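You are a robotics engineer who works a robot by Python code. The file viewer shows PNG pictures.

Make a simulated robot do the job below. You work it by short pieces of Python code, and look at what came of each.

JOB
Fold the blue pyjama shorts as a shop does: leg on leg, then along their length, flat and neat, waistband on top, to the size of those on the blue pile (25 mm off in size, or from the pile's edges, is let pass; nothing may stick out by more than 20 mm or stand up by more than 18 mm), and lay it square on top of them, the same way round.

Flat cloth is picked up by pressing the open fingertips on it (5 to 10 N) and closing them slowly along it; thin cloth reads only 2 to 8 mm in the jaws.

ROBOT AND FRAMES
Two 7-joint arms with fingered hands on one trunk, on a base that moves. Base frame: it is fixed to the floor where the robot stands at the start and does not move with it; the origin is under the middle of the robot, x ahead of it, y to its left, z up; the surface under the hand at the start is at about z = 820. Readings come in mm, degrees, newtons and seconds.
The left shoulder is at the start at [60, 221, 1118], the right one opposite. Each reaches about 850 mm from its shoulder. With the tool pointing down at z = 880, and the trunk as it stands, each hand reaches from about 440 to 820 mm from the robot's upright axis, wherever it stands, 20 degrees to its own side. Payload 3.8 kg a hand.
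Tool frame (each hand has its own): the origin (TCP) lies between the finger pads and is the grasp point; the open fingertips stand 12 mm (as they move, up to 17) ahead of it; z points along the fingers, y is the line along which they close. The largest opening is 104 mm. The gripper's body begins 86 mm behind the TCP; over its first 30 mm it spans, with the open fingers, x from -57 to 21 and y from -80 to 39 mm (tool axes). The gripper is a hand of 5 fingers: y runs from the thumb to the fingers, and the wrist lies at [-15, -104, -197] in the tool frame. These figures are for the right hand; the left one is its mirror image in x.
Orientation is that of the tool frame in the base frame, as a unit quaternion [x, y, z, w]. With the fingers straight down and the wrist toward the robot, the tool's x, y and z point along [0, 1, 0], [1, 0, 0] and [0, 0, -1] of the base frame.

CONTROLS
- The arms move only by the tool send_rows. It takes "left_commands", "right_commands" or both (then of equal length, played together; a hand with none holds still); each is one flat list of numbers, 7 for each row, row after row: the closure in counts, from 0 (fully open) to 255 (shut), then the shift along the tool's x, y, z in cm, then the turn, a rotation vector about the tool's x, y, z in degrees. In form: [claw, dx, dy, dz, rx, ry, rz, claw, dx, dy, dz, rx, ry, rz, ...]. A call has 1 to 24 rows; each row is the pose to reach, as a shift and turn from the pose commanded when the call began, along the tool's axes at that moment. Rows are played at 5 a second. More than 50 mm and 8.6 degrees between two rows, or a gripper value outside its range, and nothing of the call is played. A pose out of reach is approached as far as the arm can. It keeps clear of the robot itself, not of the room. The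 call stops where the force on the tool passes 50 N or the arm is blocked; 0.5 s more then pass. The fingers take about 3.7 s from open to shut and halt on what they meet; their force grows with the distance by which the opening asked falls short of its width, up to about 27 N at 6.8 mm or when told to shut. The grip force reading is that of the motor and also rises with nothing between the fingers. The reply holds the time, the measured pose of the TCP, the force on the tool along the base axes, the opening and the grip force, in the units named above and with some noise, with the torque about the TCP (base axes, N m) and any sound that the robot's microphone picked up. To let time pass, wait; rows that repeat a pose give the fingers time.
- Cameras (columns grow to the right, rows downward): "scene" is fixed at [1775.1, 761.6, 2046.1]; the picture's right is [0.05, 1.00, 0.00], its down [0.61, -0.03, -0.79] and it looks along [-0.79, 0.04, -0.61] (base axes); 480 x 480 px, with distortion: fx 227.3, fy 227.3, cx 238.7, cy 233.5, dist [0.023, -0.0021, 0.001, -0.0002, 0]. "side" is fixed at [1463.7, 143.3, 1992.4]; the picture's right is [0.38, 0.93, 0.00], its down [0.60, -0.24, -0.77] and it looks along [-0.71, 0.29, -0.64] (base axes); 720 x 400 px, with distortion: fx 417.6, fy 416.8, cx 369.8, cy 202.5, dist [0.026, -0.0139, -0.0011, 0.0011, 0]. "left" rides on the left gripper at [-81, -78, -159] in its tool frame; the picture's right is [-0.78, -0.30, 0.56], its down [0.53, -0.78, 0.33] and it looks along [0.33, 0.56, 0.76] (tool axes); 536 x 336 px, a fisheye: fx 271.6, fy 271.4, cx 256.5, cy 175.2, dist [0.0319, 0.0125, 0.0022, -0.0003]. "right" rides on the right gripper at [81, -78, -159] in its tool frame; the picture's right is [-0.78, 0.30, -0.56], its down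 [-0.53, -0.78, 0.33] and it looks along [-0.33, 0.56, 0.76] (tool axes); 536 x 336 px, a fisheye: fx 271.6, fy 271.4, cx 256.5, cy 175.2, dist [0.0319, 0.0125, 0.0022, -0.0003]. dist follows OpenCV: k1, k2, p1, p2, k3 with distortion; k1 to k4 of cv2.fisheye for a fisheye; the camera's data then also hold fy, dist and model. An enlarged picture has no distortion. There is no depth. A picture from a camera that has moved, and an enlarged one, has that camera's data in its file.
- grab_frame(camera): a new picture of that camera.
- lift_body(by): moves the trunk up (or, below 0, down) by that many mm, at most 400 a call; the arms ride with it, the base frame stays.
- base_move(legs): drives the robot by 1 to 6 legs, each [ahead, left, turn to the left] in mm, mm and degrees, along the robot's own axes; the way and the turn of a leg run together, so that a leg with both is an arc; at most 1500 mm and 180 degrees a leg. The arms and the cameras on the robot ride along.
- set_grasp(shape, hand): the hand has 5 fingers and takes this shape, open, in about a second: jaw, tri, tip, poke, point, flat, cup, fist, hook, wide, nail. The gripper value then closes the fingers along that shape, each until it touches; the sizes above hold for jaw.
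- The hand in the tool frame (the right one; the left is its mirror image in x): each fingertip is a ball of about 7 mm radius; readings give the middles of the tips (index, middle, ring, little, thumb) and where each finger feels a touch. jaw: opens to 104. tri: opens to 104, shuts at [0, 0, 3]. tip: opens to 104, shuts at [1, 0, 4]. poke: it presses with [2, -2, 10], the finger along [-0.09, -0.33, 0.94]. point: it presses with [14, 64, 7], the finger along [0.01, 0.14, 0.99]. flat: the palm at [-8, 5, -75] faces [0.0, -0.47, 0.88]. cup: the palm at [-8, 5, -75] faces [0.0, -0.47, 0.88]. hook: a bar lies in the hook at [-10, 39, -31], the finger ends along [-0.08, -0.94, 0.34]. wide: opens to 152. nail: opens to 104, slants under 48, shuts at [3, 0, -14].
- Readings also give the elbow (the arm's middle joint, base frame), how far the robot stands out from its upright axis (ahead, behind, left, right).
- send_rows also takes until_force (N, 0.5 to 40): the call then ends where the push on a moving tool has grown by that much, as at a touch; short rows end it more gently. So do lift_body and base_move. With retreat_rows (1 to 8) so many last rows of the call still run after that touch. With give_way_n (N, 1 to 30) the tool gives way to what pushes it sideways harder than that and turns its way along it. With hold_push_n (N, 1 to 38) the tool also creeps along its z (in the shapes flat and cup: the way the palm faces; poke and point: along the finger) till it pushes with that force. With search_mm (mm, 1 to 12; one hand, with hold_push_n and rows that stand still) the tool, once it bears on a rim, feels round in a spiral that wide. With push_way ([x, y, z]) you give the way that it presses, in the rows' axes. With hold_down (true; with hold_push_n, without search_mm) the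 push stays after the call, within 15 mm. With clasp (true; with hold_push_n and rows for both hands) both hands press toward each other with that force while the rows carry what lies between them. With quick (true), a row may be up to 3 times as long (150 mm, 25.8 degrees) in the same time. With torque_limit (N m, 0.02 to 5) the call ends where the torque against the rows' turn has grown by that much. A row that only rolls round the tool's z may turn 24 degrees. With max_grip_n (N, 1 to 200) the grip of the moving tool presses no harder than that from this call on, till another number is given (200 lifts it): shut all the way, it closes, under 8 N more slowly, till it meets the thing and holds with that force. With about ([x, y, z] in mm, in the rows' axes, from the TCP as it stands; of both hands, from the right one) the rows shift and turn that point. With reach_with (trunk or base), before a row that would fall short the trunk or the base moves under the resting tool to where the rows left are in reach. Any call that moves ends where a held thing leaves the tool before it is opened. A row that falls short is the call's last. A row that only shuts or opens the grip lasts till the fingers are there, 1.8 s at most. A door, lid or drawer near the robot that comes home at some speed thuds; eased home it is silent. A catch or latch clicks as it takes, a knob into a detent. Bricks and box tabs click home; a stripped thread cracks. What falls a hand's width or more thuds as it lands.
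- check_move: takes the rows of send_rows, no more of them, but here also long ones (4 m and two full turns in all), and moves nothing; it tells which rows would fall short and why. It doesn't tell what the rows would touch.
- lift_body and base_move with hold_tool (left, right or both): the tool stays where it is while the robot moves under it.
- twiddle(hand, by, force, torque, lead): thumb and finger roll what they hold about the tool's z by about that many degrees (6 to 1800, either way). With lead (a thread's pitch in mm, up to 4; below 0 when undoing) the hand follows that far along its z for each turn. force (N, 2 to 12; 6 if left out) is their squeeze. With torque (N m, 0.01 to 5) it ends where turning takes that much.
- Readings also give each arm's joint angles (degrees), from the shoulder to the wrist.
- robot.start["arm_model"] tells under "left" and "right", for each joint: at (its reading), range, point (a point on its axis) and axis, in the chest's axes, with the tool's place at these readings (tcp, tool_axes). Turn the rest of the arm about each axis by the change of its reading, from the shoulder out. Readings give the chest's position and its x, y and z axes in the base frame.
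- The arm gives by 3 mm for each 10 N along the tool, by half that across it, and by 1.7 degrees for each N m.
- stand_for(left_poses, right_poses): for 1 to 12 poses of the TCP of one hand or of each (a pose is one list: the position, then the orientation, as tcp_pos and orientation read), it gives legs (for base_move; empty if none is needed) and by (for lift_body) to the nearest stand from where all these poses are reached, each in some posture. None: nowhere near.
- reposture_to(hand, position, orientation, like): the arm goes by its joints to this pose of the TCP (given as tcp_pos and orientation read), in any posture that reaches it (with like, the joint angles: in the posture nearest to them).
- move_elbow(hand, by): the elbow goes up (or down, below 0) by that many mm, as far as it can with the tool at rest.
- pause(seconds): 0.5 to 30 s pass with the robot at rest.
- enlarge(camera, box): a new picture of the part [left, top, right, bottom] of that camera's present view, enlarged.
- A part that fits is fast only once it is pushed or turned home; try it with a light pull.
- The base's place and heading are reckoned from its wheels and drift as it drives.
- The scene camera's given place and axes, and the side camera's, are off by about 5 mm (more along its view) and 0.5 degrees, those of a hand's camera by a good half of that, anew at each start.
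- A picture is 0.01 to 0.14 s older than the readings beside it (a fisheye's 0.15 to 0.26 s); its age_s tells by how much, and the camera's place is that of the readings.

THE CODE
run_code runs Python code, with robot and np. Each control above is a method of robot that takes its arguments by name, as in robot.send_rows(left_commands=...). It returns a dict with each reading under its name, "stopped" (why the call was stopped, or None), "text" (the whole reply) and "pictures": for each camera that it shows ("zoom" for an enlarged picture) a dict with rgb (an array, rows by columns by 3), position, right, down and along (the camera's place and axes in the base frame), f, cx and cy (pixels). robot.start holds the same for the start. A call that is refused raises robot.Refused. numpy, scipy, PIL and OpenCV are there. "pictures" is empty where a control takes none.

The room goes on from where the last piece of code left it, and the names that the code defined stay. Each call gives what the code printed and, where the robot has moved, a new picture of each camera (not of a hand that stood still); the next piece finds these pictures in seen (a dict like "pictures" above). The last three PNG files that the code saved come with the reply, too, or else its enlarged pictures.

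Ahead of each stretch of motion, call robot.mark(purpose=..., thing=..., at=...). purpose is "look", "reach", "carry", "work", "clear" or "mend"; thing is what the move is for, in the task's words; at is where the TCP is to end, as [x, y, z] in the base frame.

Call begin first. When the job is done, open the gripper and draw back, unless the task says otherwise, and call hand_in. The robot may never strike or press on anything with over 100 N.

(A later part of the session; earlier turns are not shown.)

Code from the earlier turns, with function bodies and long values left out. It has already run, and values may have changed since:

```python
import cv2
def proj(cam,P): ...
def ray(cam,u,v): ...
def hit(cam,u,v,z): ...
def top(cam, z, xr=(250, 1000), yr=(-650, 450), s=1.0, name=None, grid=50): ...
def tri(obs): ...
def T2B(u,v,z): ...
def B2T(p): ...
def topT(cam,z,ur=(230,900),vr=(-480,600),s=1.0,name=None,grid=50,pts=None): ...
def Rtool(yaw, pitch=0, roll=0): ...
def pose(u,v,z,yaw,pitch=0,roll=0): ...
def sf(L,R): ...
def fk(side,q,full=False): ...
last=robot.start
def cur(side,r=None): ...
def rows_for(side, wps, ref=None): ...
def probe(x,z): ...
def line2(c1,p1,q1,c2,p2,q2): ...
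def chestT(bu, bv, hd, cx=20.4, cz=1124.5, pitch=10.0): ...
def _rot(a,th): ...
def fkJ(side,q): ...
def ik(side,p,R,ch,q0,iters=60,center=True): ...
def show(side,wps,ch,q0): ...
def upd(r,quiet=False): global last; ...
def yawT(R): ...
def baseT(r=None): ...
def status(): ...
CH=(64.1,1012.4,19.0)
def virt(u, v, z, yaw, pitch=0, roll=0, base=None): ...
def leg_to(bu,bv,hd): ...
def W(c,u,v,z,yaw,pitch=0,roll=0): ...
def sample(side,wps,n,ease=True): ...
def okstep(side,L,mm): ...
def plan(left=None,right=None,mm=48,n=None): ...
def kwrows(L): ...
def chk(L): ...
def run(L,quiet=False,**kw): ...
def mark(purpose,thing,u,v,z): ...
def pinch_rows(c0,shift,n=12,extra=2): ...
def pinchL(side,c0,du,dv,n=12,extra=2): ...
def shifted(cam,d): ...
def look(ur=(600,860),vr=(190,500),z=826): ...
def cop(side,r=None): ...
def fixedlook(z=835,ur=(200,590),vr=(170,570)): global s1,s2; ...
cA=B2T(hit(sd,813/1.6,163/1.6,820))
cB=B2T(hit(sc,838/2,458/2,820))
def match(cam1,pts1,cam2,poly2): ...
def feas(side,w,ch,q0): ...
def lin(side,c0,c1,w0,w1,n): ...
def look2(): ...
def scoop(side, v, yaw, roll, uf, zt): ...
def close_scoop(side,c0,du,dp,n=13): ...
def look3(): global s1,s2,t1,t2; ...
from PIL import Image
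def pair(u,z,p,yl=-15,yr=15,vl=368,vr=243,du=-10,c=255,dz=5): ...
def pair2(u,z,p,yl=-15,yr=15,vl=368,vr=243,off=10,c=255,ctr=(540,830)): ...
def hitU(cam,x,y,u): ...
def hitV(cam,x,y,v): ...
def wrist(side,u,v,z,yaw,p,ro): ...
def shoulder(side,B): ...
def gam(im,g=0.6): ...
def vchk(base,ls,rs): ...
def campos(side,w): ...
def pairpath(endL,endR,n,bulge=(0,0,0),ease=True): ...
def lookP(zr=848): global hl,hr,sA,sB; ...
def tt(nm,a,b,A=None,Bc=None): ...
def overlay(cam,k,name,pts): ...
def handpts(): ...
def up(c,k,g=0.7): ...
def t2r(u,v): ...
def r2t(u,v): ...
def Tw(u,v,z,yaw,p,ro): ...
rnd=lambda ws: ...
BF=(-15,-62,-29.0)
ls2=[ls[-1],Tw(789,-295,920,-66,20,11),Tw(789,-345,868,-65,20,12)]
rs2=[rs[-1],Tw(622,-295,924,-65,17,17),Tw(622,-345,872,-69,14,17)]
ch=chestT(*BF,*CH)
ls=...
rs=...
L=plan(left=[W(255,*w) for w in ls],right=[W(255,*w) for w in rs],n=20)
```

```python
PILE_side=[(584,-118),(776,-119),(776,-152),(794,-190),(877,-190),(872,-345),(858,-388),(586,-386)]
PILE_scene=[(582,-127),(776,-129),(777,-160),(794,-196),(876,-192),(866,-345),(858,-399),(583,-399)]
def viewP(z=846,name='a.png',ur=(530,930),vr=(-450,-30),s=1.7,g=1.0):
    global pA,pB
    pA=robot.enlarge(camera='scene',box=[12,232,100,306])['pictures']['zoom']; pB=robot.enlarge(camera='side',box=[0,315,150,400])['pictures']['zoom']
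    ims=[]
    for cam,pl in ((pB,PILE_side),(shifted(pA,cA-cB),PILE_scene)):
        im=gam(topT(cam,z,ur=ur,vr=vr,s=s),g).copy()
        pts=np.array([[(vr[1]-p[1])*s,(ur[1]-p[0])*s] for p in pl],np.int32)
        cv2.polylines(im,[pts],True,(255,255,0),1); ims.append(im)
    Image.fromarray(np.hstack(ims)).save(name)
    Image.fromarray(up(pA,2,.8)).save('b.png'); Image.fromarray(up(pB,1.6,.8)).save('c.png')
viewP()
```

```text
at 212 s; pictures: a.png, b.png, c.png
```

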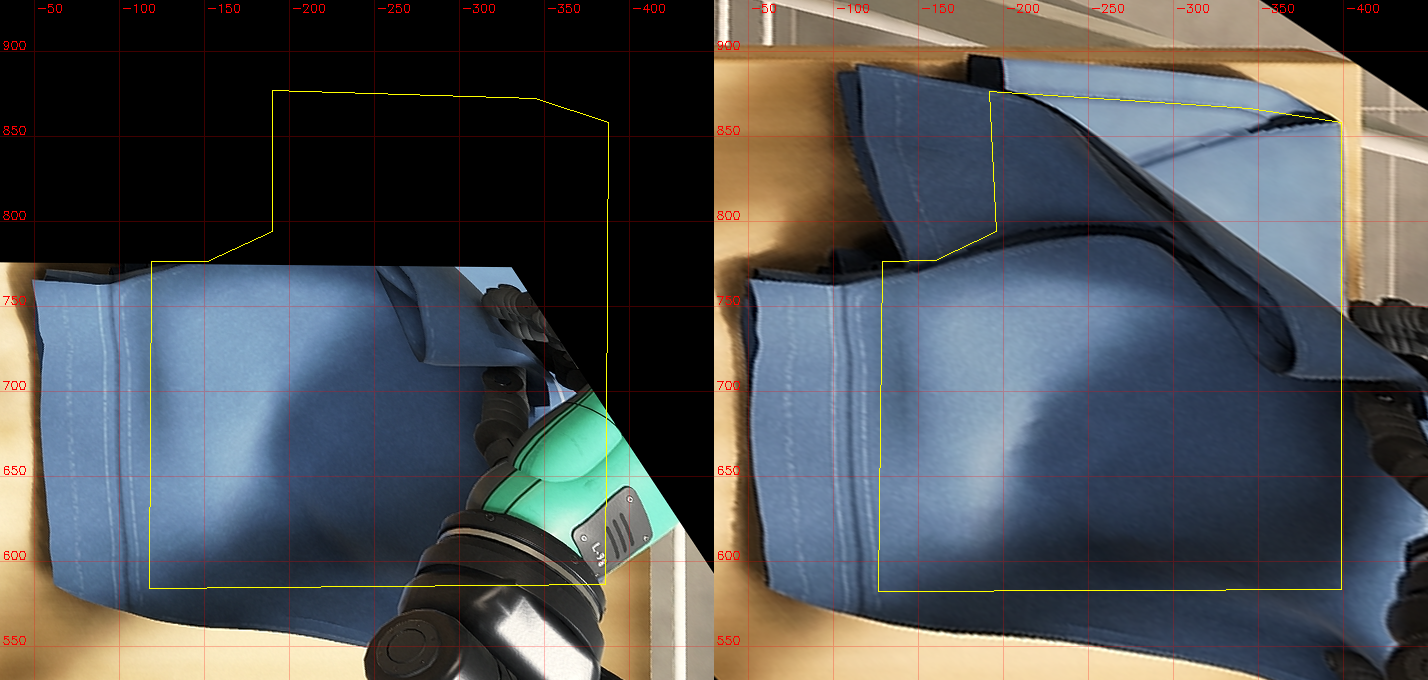

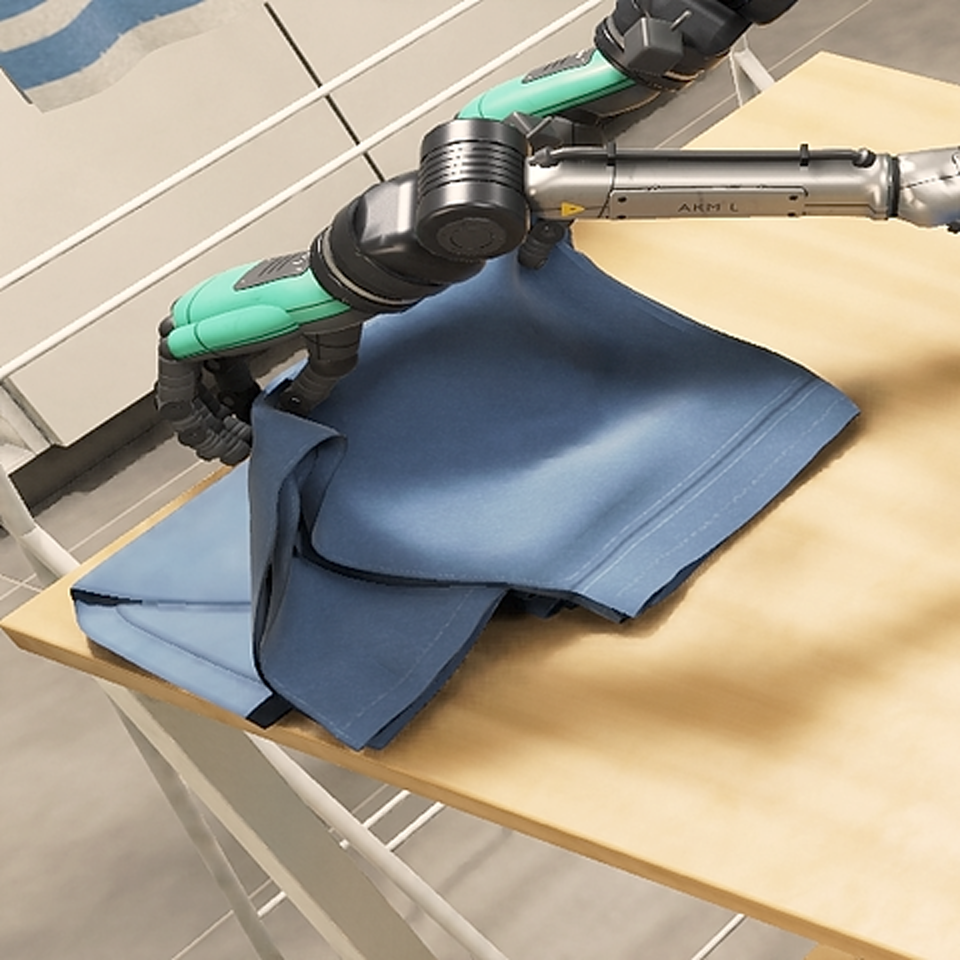

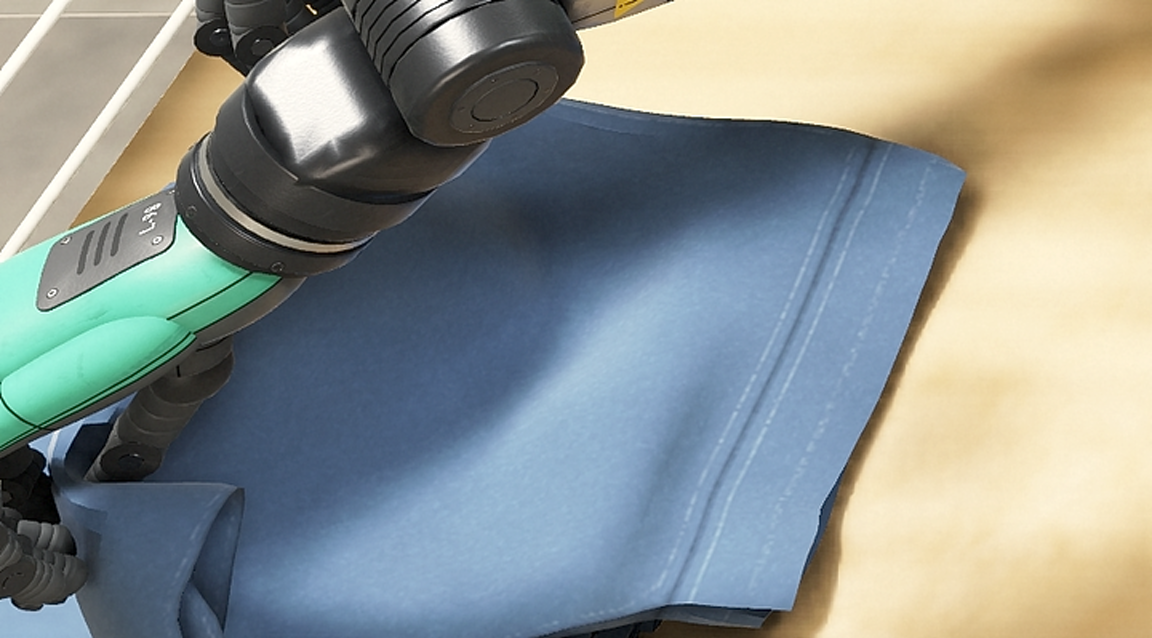

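```python
lg=leg_to(-15,-62,-29.2); print(lg)
mark('carry','blue pyjama shorts onto the blue pile',*B2T(cur('left')[0]))
r=robot.base_move(legs=[lg],hold_tool='both'); upd(r); print(r['text'][:200])
viewP()
hl=robot.grab_frame(camera='left')['pictures']['left']; hr=robot.grab_frame(camera='right')['pictures']['right']
Image.fromarray(np.hstack([topT(c,zr,ur=(500,950),vr=(-480,0),s=1.4) for c,zr in ((hl,846),(hr,851))])).save('c.png')
```

```text
[71.84598979521782, -98.56121557016147, 0.5000000000000036]
t 215.2 stopped None base [-16.9 -62.6 -29.1] chest [2.1, -104.1, 1013.8] pitch 19.0
  left [ 809.3 -189.1  965.9] yaw -62.4 zT [ 0.33 -0.22 -0.92] w 1.5 g 26.9 F [-0.7, 0.7, -0.9] q [94, 40, -40, 64, 71, -62, -24] elb [469.0, 116.0, 964.0]
  right [ 642.6 -196.4  970. ] yaw -53.9 zT [ 0.43 -0.05 -0.9 ] w 3.2 g 27.2 F [1.0, -1.1, -1.2] q [127, -16, -92, 60, 51, -86, 105] elb [245.0, -337.0, 1086.0]
clock: 215.2
left_tcp_pos: [683.7, -472.6, 965.9]
left_orientation: [0.977, 0.069, 0.104, 0.174]
left_ft_force: [-0.7, 0.7, -0.9]
left_moment: [0.03, 0.03, -0.07]
left_width: 1.5
left_grasp_force: 26.
at 215 s; pictures: scene, side, a.png, b.png, c.png
```

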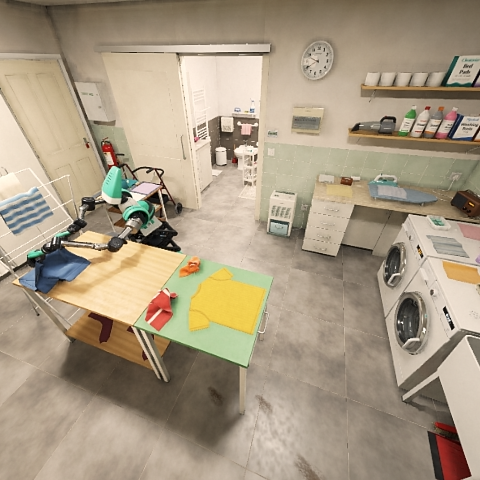

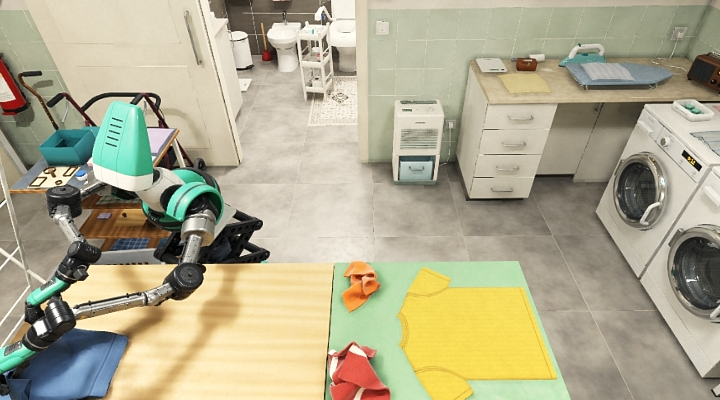

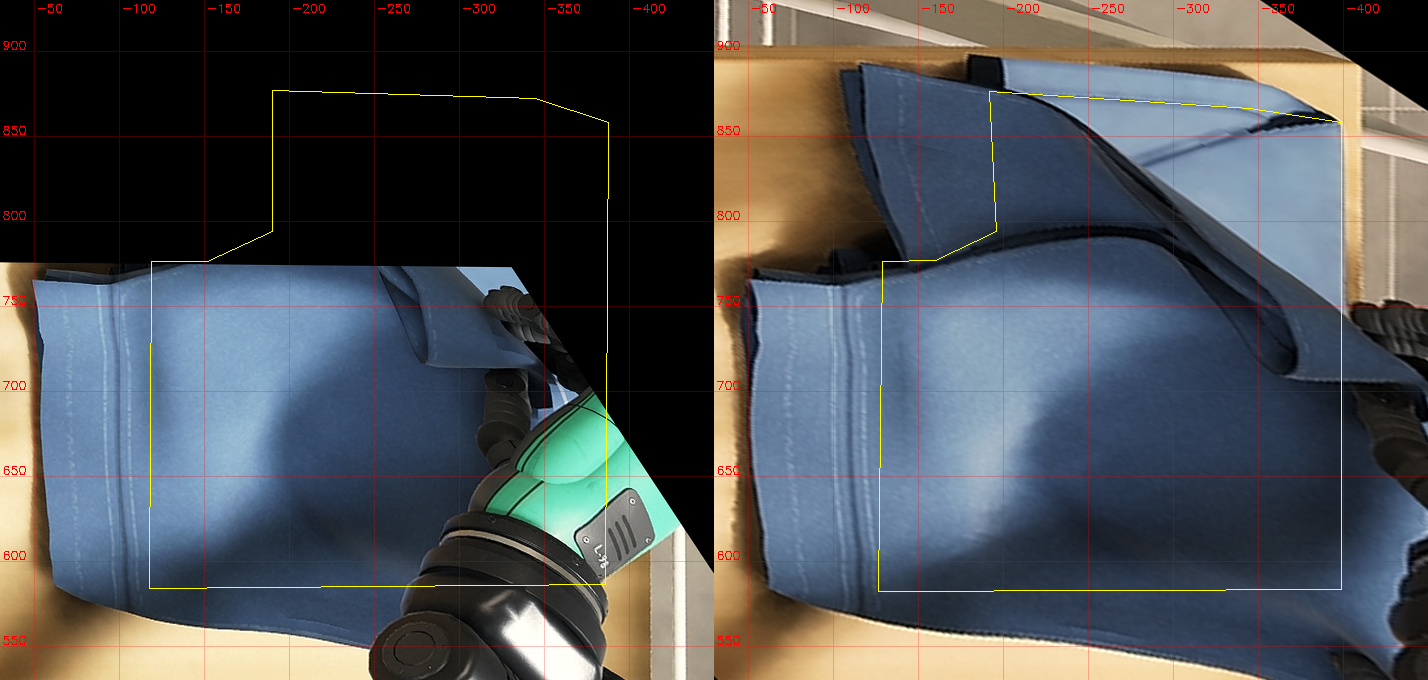

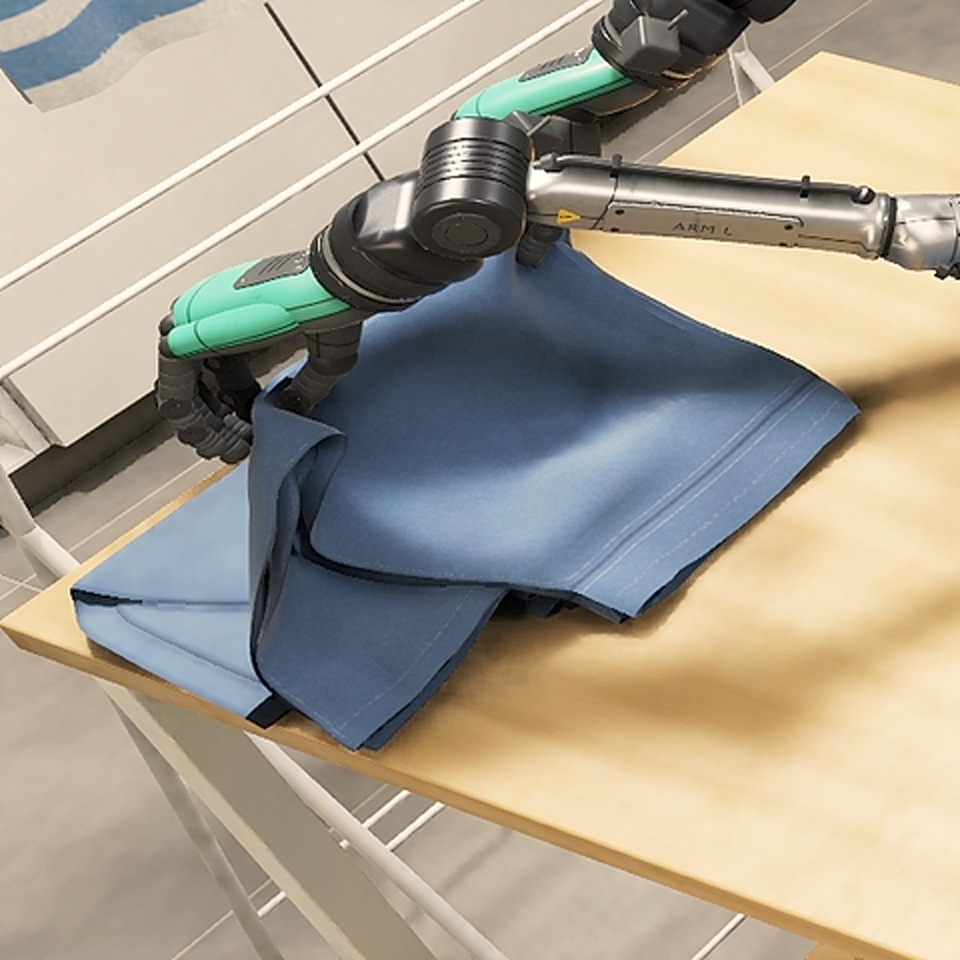

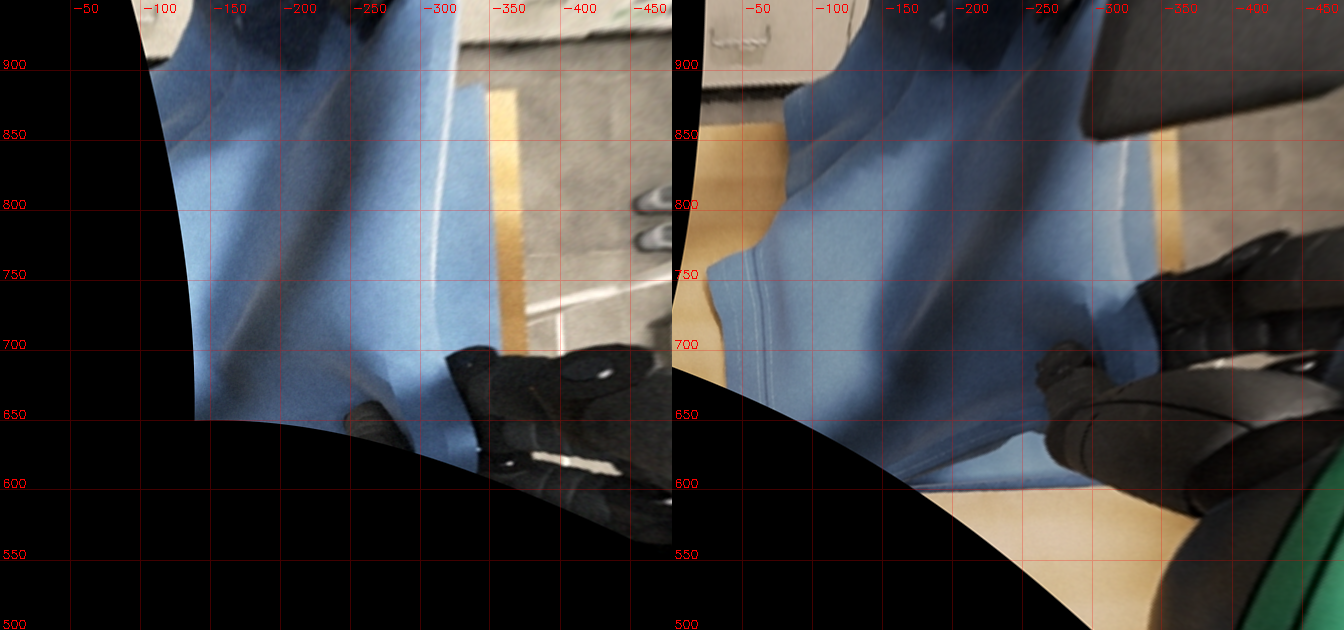

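```python
ls=[Tw(787,-278,930,-67,20,11),Tw(789,-330,880,-67,20,12)]
rs=[Tw(620,-278,934,-65,17,17),Tw(622,-330,885,-71,14,16)]
L=plan(left=[W(255,*w) for w in ls],right=[W(255,*w) for w in rs],n=11)
if chk(L):
    mark('carry','blue pyjama shorts onto the blue pile',*ls[-1][:3])
    run(L)
    viewP(z=856)
```

```text
11 rows: every row is in reach
t 218.1 stopped None base [-17.  -62.5 -29.1] chest [1.8, -103.3, 1015.0] pitch 18.9
  left [ 818.1 -295.9  880.5] yaw -64.2 zT [ 0.33 -0.21 -0.92] w 1.5 g 27.0 F [-0.1, 1.6, -0.2] q [94, 24, -44, 47, 64, -50, -28] elb [466.0, 33.0, 950.0]
  right [ 651.1 -304.2  885.2] yaw -68.1 zT [ 0.34 -0.12 -0.93] w 3.2 g 26.8 F [0.9, -0.4, -0.4] q [116, -12, -94, 54, 45, -89, 109] elb [250.0, -365.0, 1036.0]
at 218 s; pictures: scene, right, left, side, a.png, b.png, c.png
```

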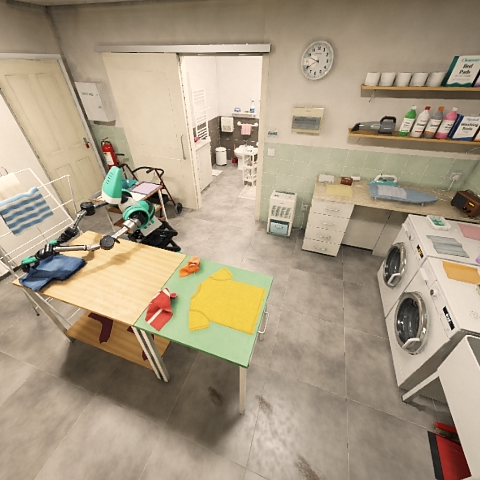

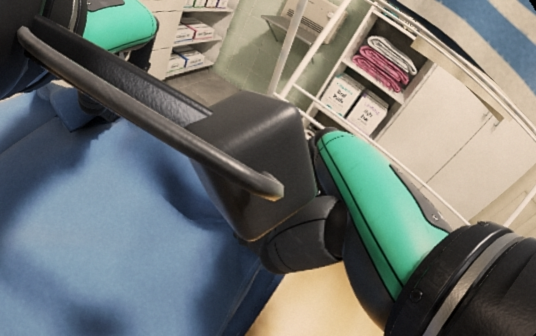

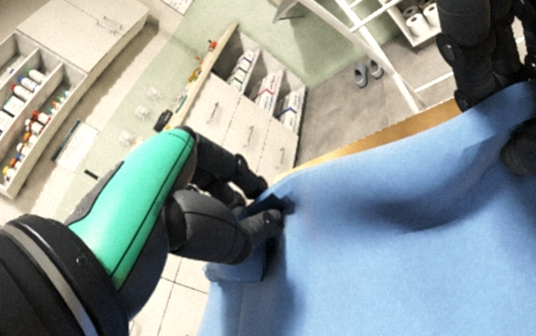

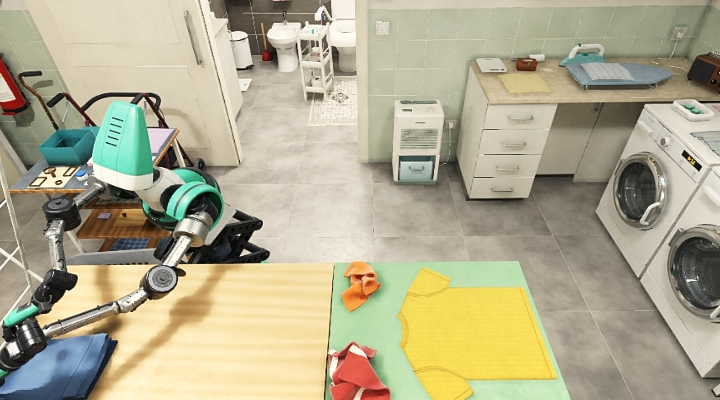

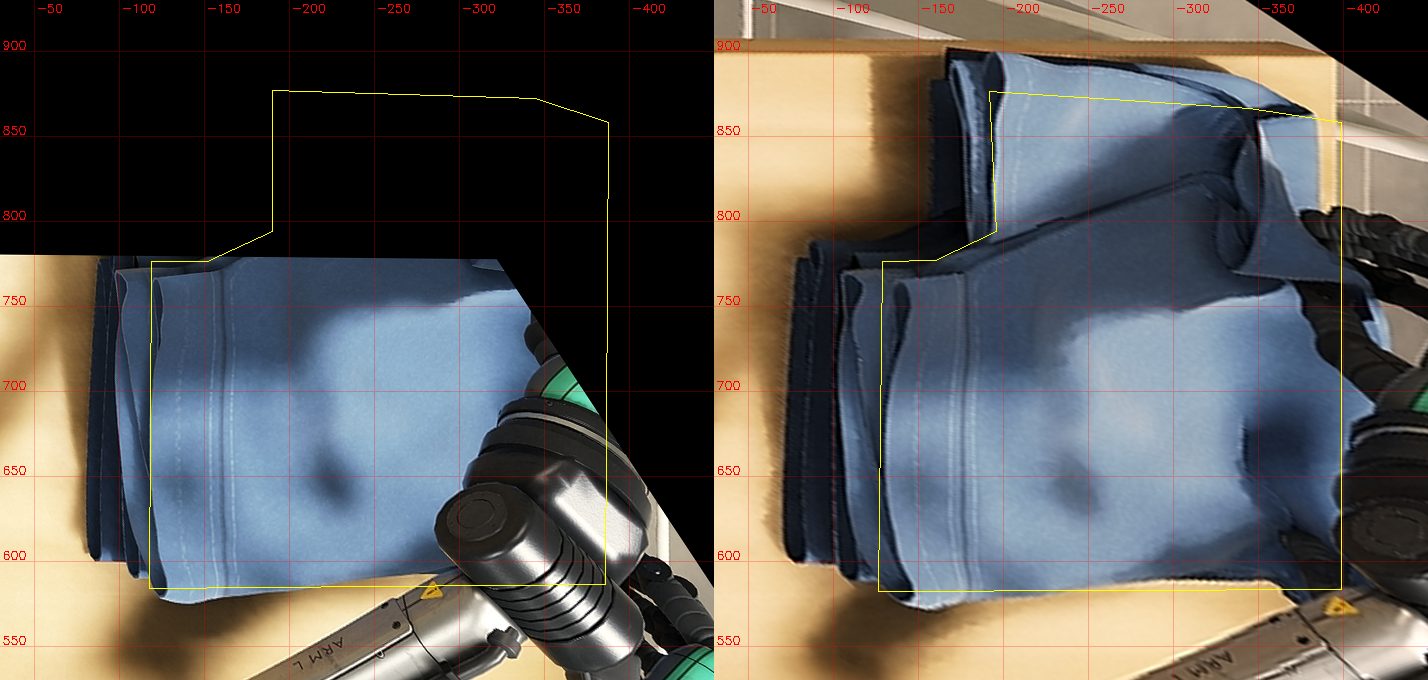

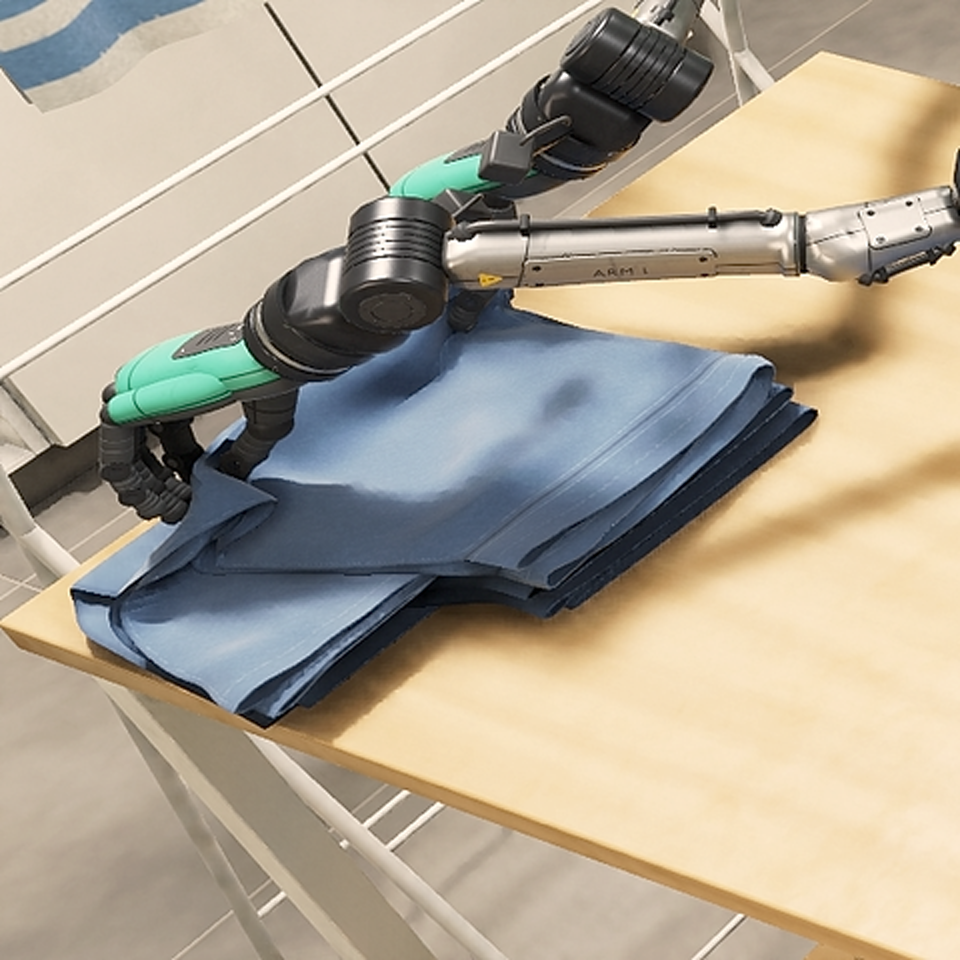

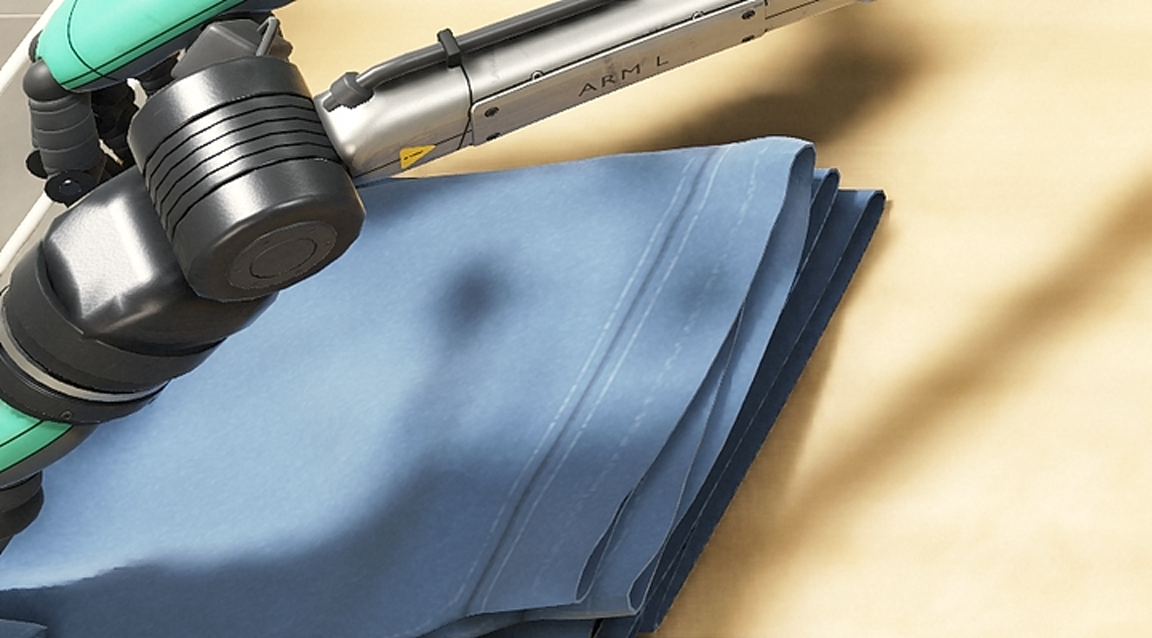

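```python
def thumbpose(c,tu,tv,tz,yaw,p,ro):
    # TCP pose (true coords -> reckoned) that puts the thumb tip's middle at tu,tv,tz for closure c
    a=max(5.0,(104-0.41*c+15)/2-1); R=Rtool(yaw,p,ro); d=B2T(R@np.array([0,-a,2.5]))
    return W(c,*Tw(tu-d[0],tv-d[1],tz-d[2],yaw,p,ro))
L=plan(left=[W(255,*Tw(789,-339,871,-67,20,12))],right=[W(255,*Tw(622,-339,876,-70,14,16))],n=3)
Ll=L['left']+[thumbpose(c,787,v,z,-67,20,12) for c,v,z in ((235,-334,868),(218,-335,869),(202,-336,870),(187,-338,871),(172,-340,872),(172,-341,873))]
Lr=L['right']+[thumbpose(c,620,v,z,-70,14,16) for c,v,z in ((235,-334,873),(218,-335,874),(202,-336,875),(187,-338,876),(172,-340,877),(172,-341,878))]
L={'left':Ll,'right':Lr}
print([np.round(B2T(x[1])).tolist() for x in Ll])
if chk(L):
    mark('clear','blue pyjama shorts on the blue pile',*B2T(Ll[-1][1]))
    run(L)
    viewP(z=856)
```

```text
[[818.0, -299.0, 878.0], [819.0, -303.0, 874.0], [819.0, -306.0, 871.0], [820.0, -309.0, 874.0], [821.0, -313.0, 876.0], [823.0, -317.0, 878.0], [824.0, -322.0, 880.0], [825.0, -326.0, 882.0], [826.0, -327.0, 883.0]]
9 rows: every row is in reach
t 220.4 stopped None base [-17.  -62.5 -29.1] chest [1.8, -103.4, 1014.9] pitch 18.9
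  left [ 825.5 -328.4  883.2] yaw -64.4 zT [ 0.33 -0.21 -0.92] w 34.7 g 0.0 F [0.2, 0.0, -0.4] q [100, 15, -44, 31, 66, -48, -35] elb [457.0, -15.0, 978.0]
  right [ 658.  -337.2  885.8] yaw -67.6 zT [ 0.34 -0.1  -0.93] w 32.0 g 0.0 F [-0.1, -0.2, -0.3] q [116, -9, -93, 53, 45, -86, 106] elb [246.0, -382.0, 1034.0]
at 220 s; pictures: scene, right, left, side, a.png, b.png, c.png
```

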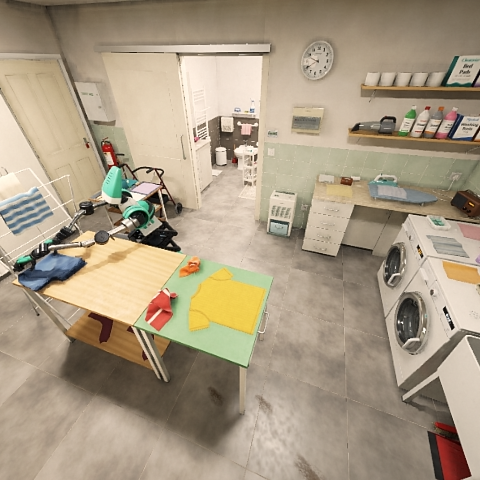

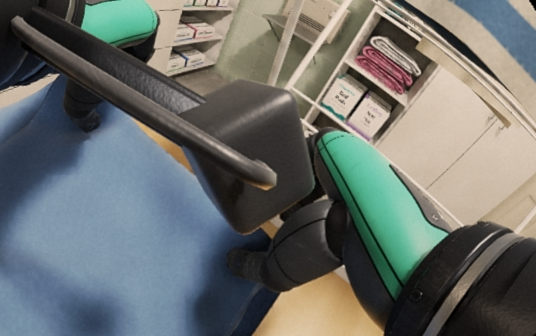

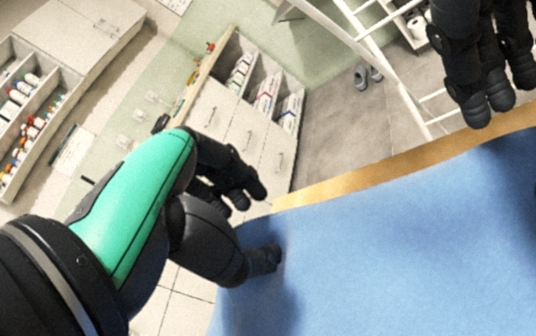

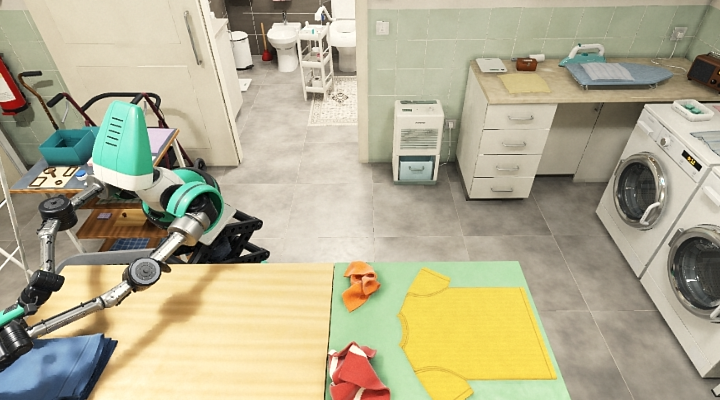

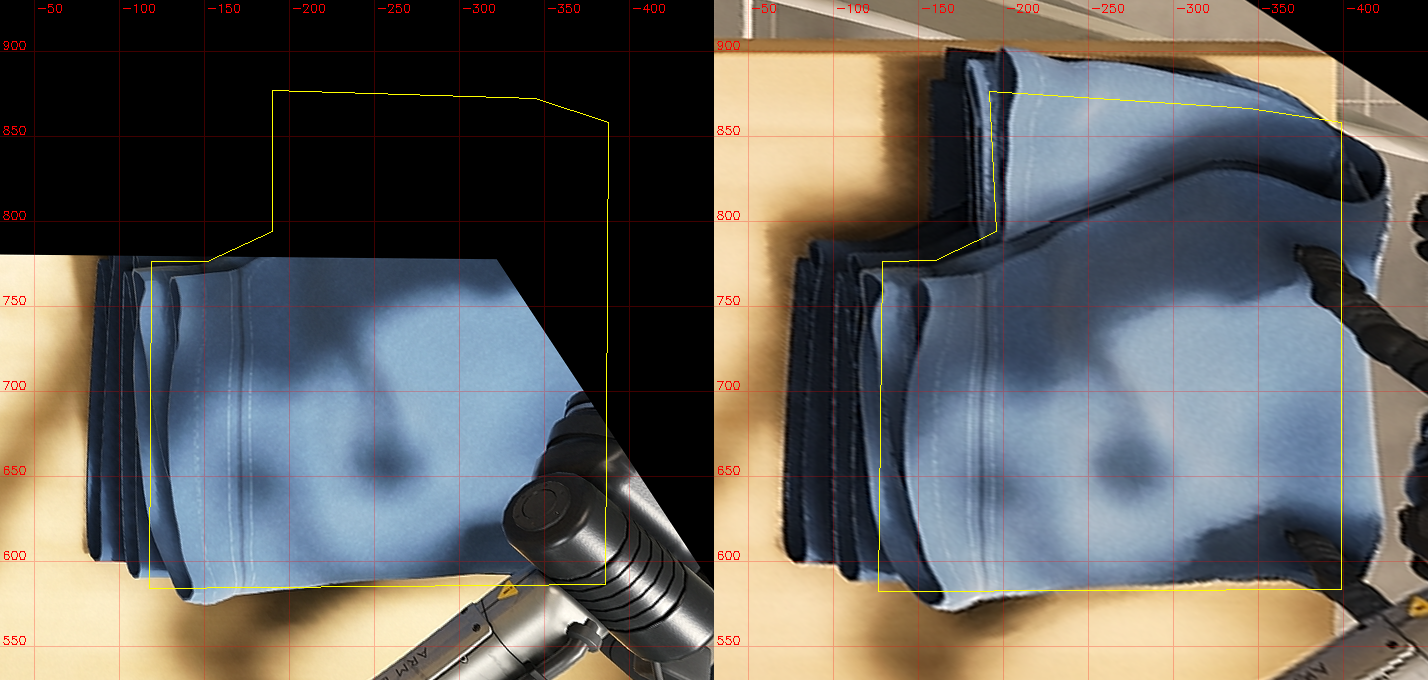

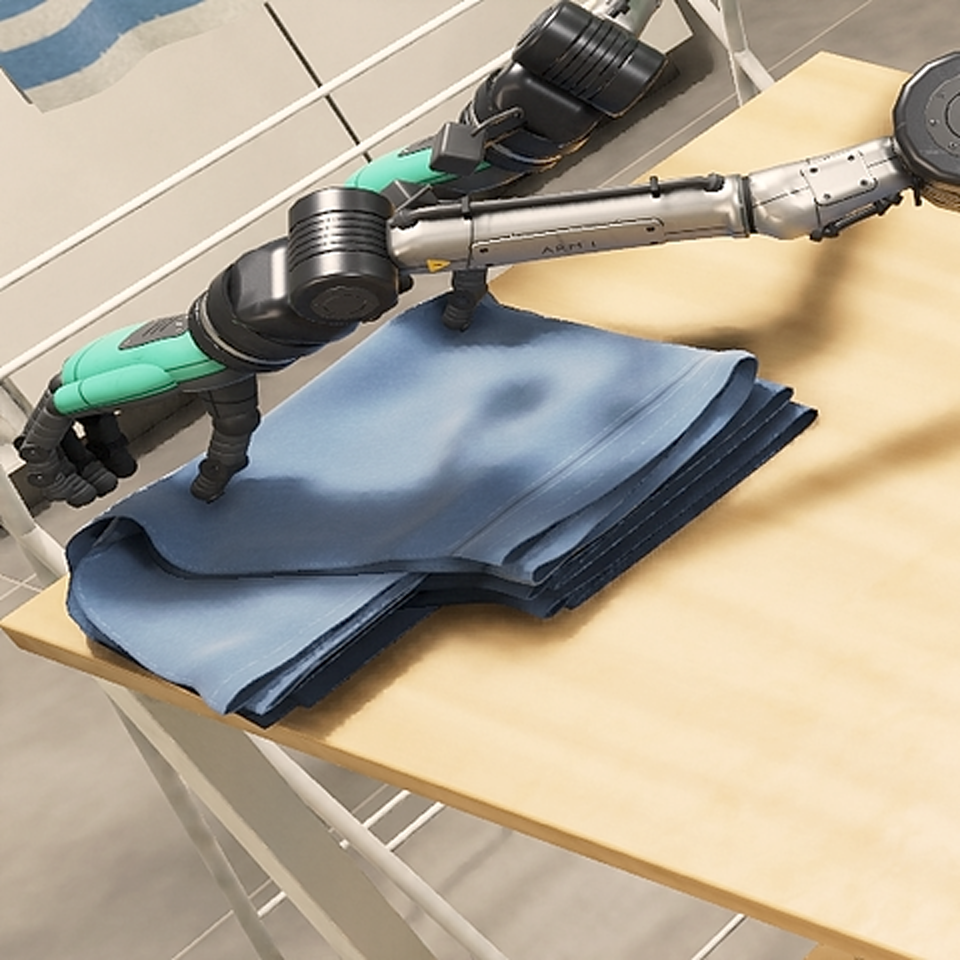

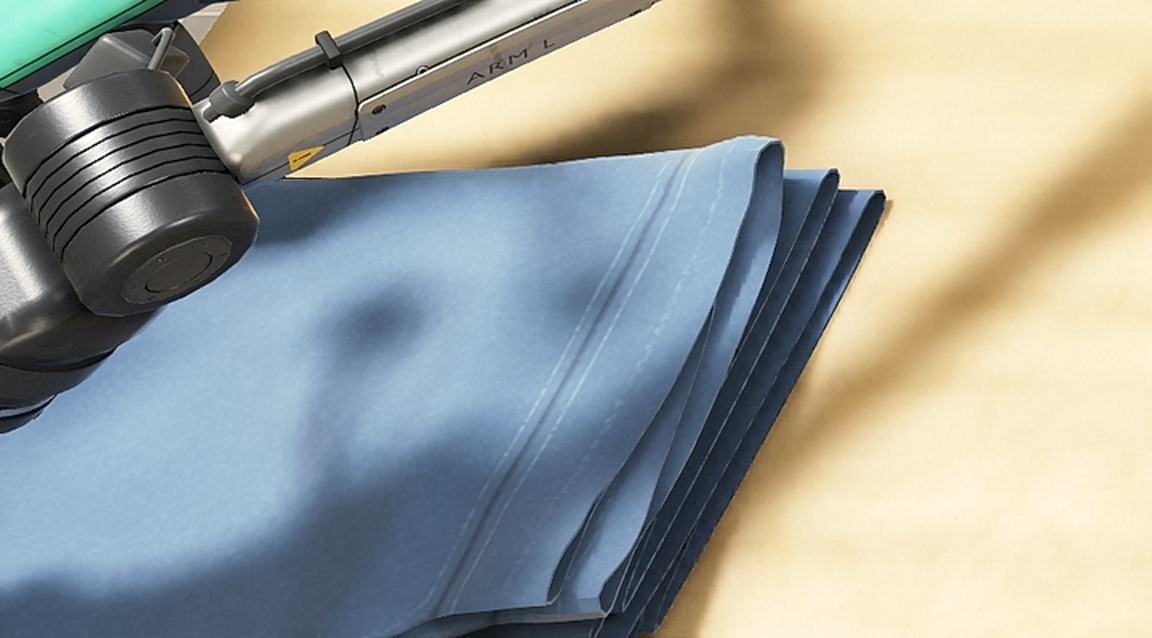

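```python
ls=[Tw(788,-352,912,-63,22,10),Tw(745,-260,950,-35,26,4),Tw(690,-140,945,-4,28,0)]
rs=[Tw(624,-358,916,-65,17,14),Tw(625,-372,950,-36,24,6),Tw(650,-368,945,-2,28,0)]
L=plan(left=[W(172,*w) for w in ls],right=[W(172,*w) for w in rs],mm=32)
ch=chestT(*baseT(),*CH); show('left',rnd(ls+[Tw(690,-140,795,-4,28,0)]),ch,last['left_joint angles']); show('right',rnd(rs+[Tw(650,-368,795,-2,28,0),Tw(780,-368,795,-2,28,0)]),ch,last['right_joint angles'])
def camsep(L): return [round(float(np.linalg.norm((a[1]+a[2]@np.array([-81,-78,-159]))-(b[1]+b[2]@np.array([81,-78,-159]))))) for a,b in zip(L['left'],L['right'])]
print(camsep(L)); chk(L)
```

```text
l (818.4, -319.2, 912.0, -60.3, 22.0, 10.0) err 0 [99, 19, -45, 42, 62, -49, -23] elb [463, 11, 971] wr [717, -181, 1055]
l (771.1, -229.2, 950.0, -32.3, 26.0, 4.0) err 0 [90, 41, -48, 86, 37, -64, 31] elb [464, 123, 942] wr [619, -132, 1082]
l (710.4, -111.8, 945.0, -1.3, 28.0, 0.0) err 0 [91, 59, -58, 113, 25, -88, 68] elb [442, 207, 963] wr [526, -93, 1070]
l (710.4, -111.8, 795.0, -1.3, 28.0, 0.0) err 0 [76, 61, -65, 112, 10, -78, 83] elb [425, 221, 920] wr [526, -93, 920]
r (654.7, -332.9, 916.0, -62.3, 17.0, 14.0) err 0 [118, -7, -91, 57, 43, -87, 100] elb [243, -388, 1042] wr [528, -225, 1065]
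r (656.4, -346.9, 950.0, -33.3, 24.0, 6.0) err 0 [115, 7, -84, 73, 38, -73, 76] elb [215, -453, 1036] wr [491, -281, 1085]
r (681.2, -341.7, 945.0, 0.7, 28.0, 0.0) err 0 [109, 14, -78, 71, 50, -45, 39] elb [198, -482, 1006] wr [497, -359, 1070]
r (681.2, -341.7, 795.0, 0.7, 28.0, 0.0) err 0 [92, 14, -79, 71, 31, -36, 47] elb [189, -477, 922] wr [497, -359, 920]
r (811.2, -335.6, 795.0, 0.7, 28.0, 0.0) err 54 [99, -20, -103, 8, 98, -13, 0] elb [253, -318, 947] wr [576, -352, 891]
[81, 78, 68, 54, 41, 36, 40, 50, 64, 78]
10 rows: every row is in reach
at 220 s; pictures: scene, side
```

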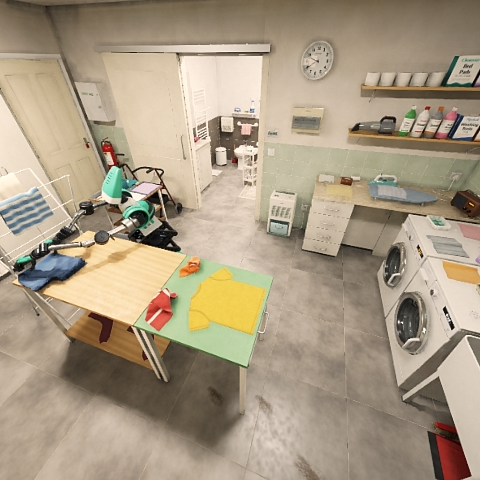

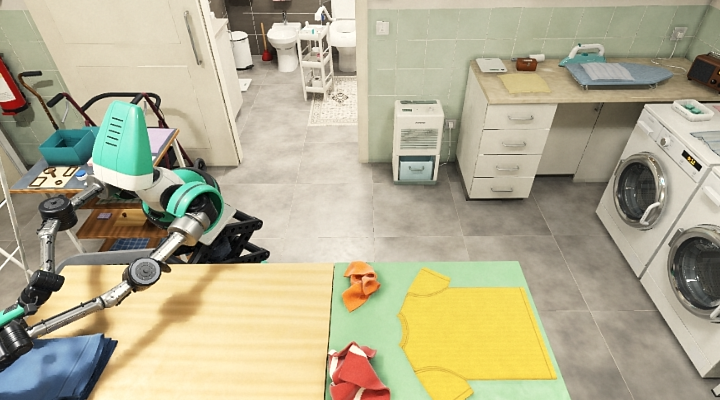

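```python
ls=[Tw(790,-345,912,-64,21,10),Tw(765,-230,945,-48,24,2),Tw(690,-138,940,-6,28,0)]
rs=[Tw(622,-360,916,-66,16,14),Tw(618,-375,940,-45,22,9),Tw(650,-368,940,0,28,0)]
L=plan(left=[W(172,*w) for w in ls],right=[W(172,*w) for w in rs],mm=32)
print(camsep(L))
def camhand(L):
    out=[]
    for a,b in zip(L['left'],L['right']):
        c=b[2].T@(a[1]+a[2]@np.array([-81,-78,-159])-b[1]); lo=np.array([-58,-140,-230]); hi=np.array([24,60,10])
        d1=np.linalg.norm(np.maximum(0,np.maximum(lo-c,c-hi)))
        c=a[2].T@(b[1]+b[2]@np.array([81,-78,-159])-a[1]); c[0]*=-1
        d2=np.linalg.norm(np.maximum(0,np.maximum(lo-c,c-hi))); out.append((round(d1),round(d2)))
    return out
print(camhand(L))
if chk(L) and min(camsep(L))>58:
    mark('reach','blue pyjama shorts: pat flat',*ls[-1][:3])
    run(L)
    viewP(z=856)
```

```text
[78, 72, 60, 52, 58, 72, 81, 87, 91, 95, 97, 97, 96, 93, 90]
[(48, 49), (53, 56), (65, 69), (83, 87), (105, 108), (125, 127), (135, 137), (141, 143), (146, 148), (149, 151), (150, 153), (150, 152), (148, 151), (145, 148), (141, 144)]
15 rows: every row is in reach
at 220 s; pictures: scene, side
```

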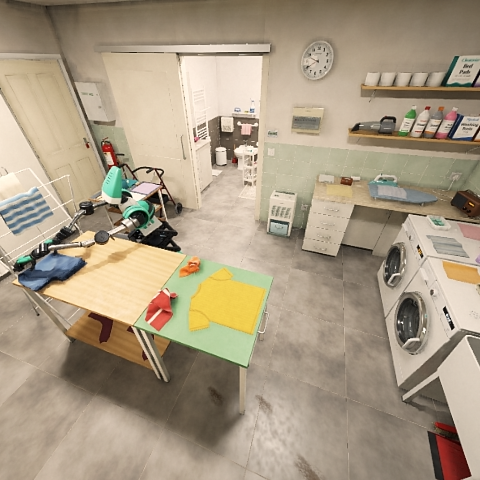

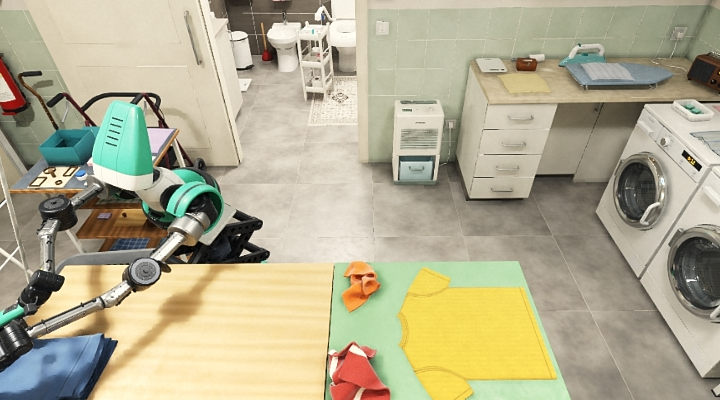

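```python
ls=[Tw(792,-345,914,-65,21,9),Tw(770,-230,947,-50,24,1),Tw(690,-138,940,-6,28,0)]
rs=[Tw(616,-360,912,-65,17,16),Tw(604,-374,936,-45,22,12),Tw(650,-368,940,0,28,0)]
L=plan(left=[W(172,*w) for w in ls],right=[W(172,*w) for w in rs],mm=32)
print(camsep(L),camhand(L))
if chk(L) and min(camsep(L))>58:
    mark('reach','blue pyjama shorts: pat flat',*ls[-1][:3])
    run(L)
    viewP(z=856)
```

```text
[76, 75, 71, 70, 80, 96, 105, 109, 112, 113, 113, 111, 107, 102, 96, 90] [(57, 61), (70, 77), (84, 91), (102, 110), (125, 132), (147, 152), (157, 162), (161, 166), (164, 168), (165, 169), (164, 168), (162, 166), (158, 162), (153, 156), (147, 150), (141, 144)]
16 rows: every row is in reach
t 224.0 stopped None base [-17.  -62.5 -29.1] chest [2.2, -104.0, 1013.0] pitch 19.0
  left [ 710.3 -109.8  940. ] yaw -2.9 zT [ 0.47 -0.03 -0.88] w 34.8 g 0.0 F [0.3, -0.5, -0.1] q [77, 56, -41, 114, 21, -89, 60] elb [437.0, 200.0, 925.0]
  right [ 681.1 -341.4  939.5] yaw 2.8 zT [ 0.47  0.02 -0.88] w 32.2 g 0.1 F [-0.2, -0.3, -0.4] q [119, 15, -94, 71, 61, -36, 44] elb [192.0, -487.0, 1050.0]
at 224 s; pictures: scene, right, left, side, a.png, b.png, c.png
```

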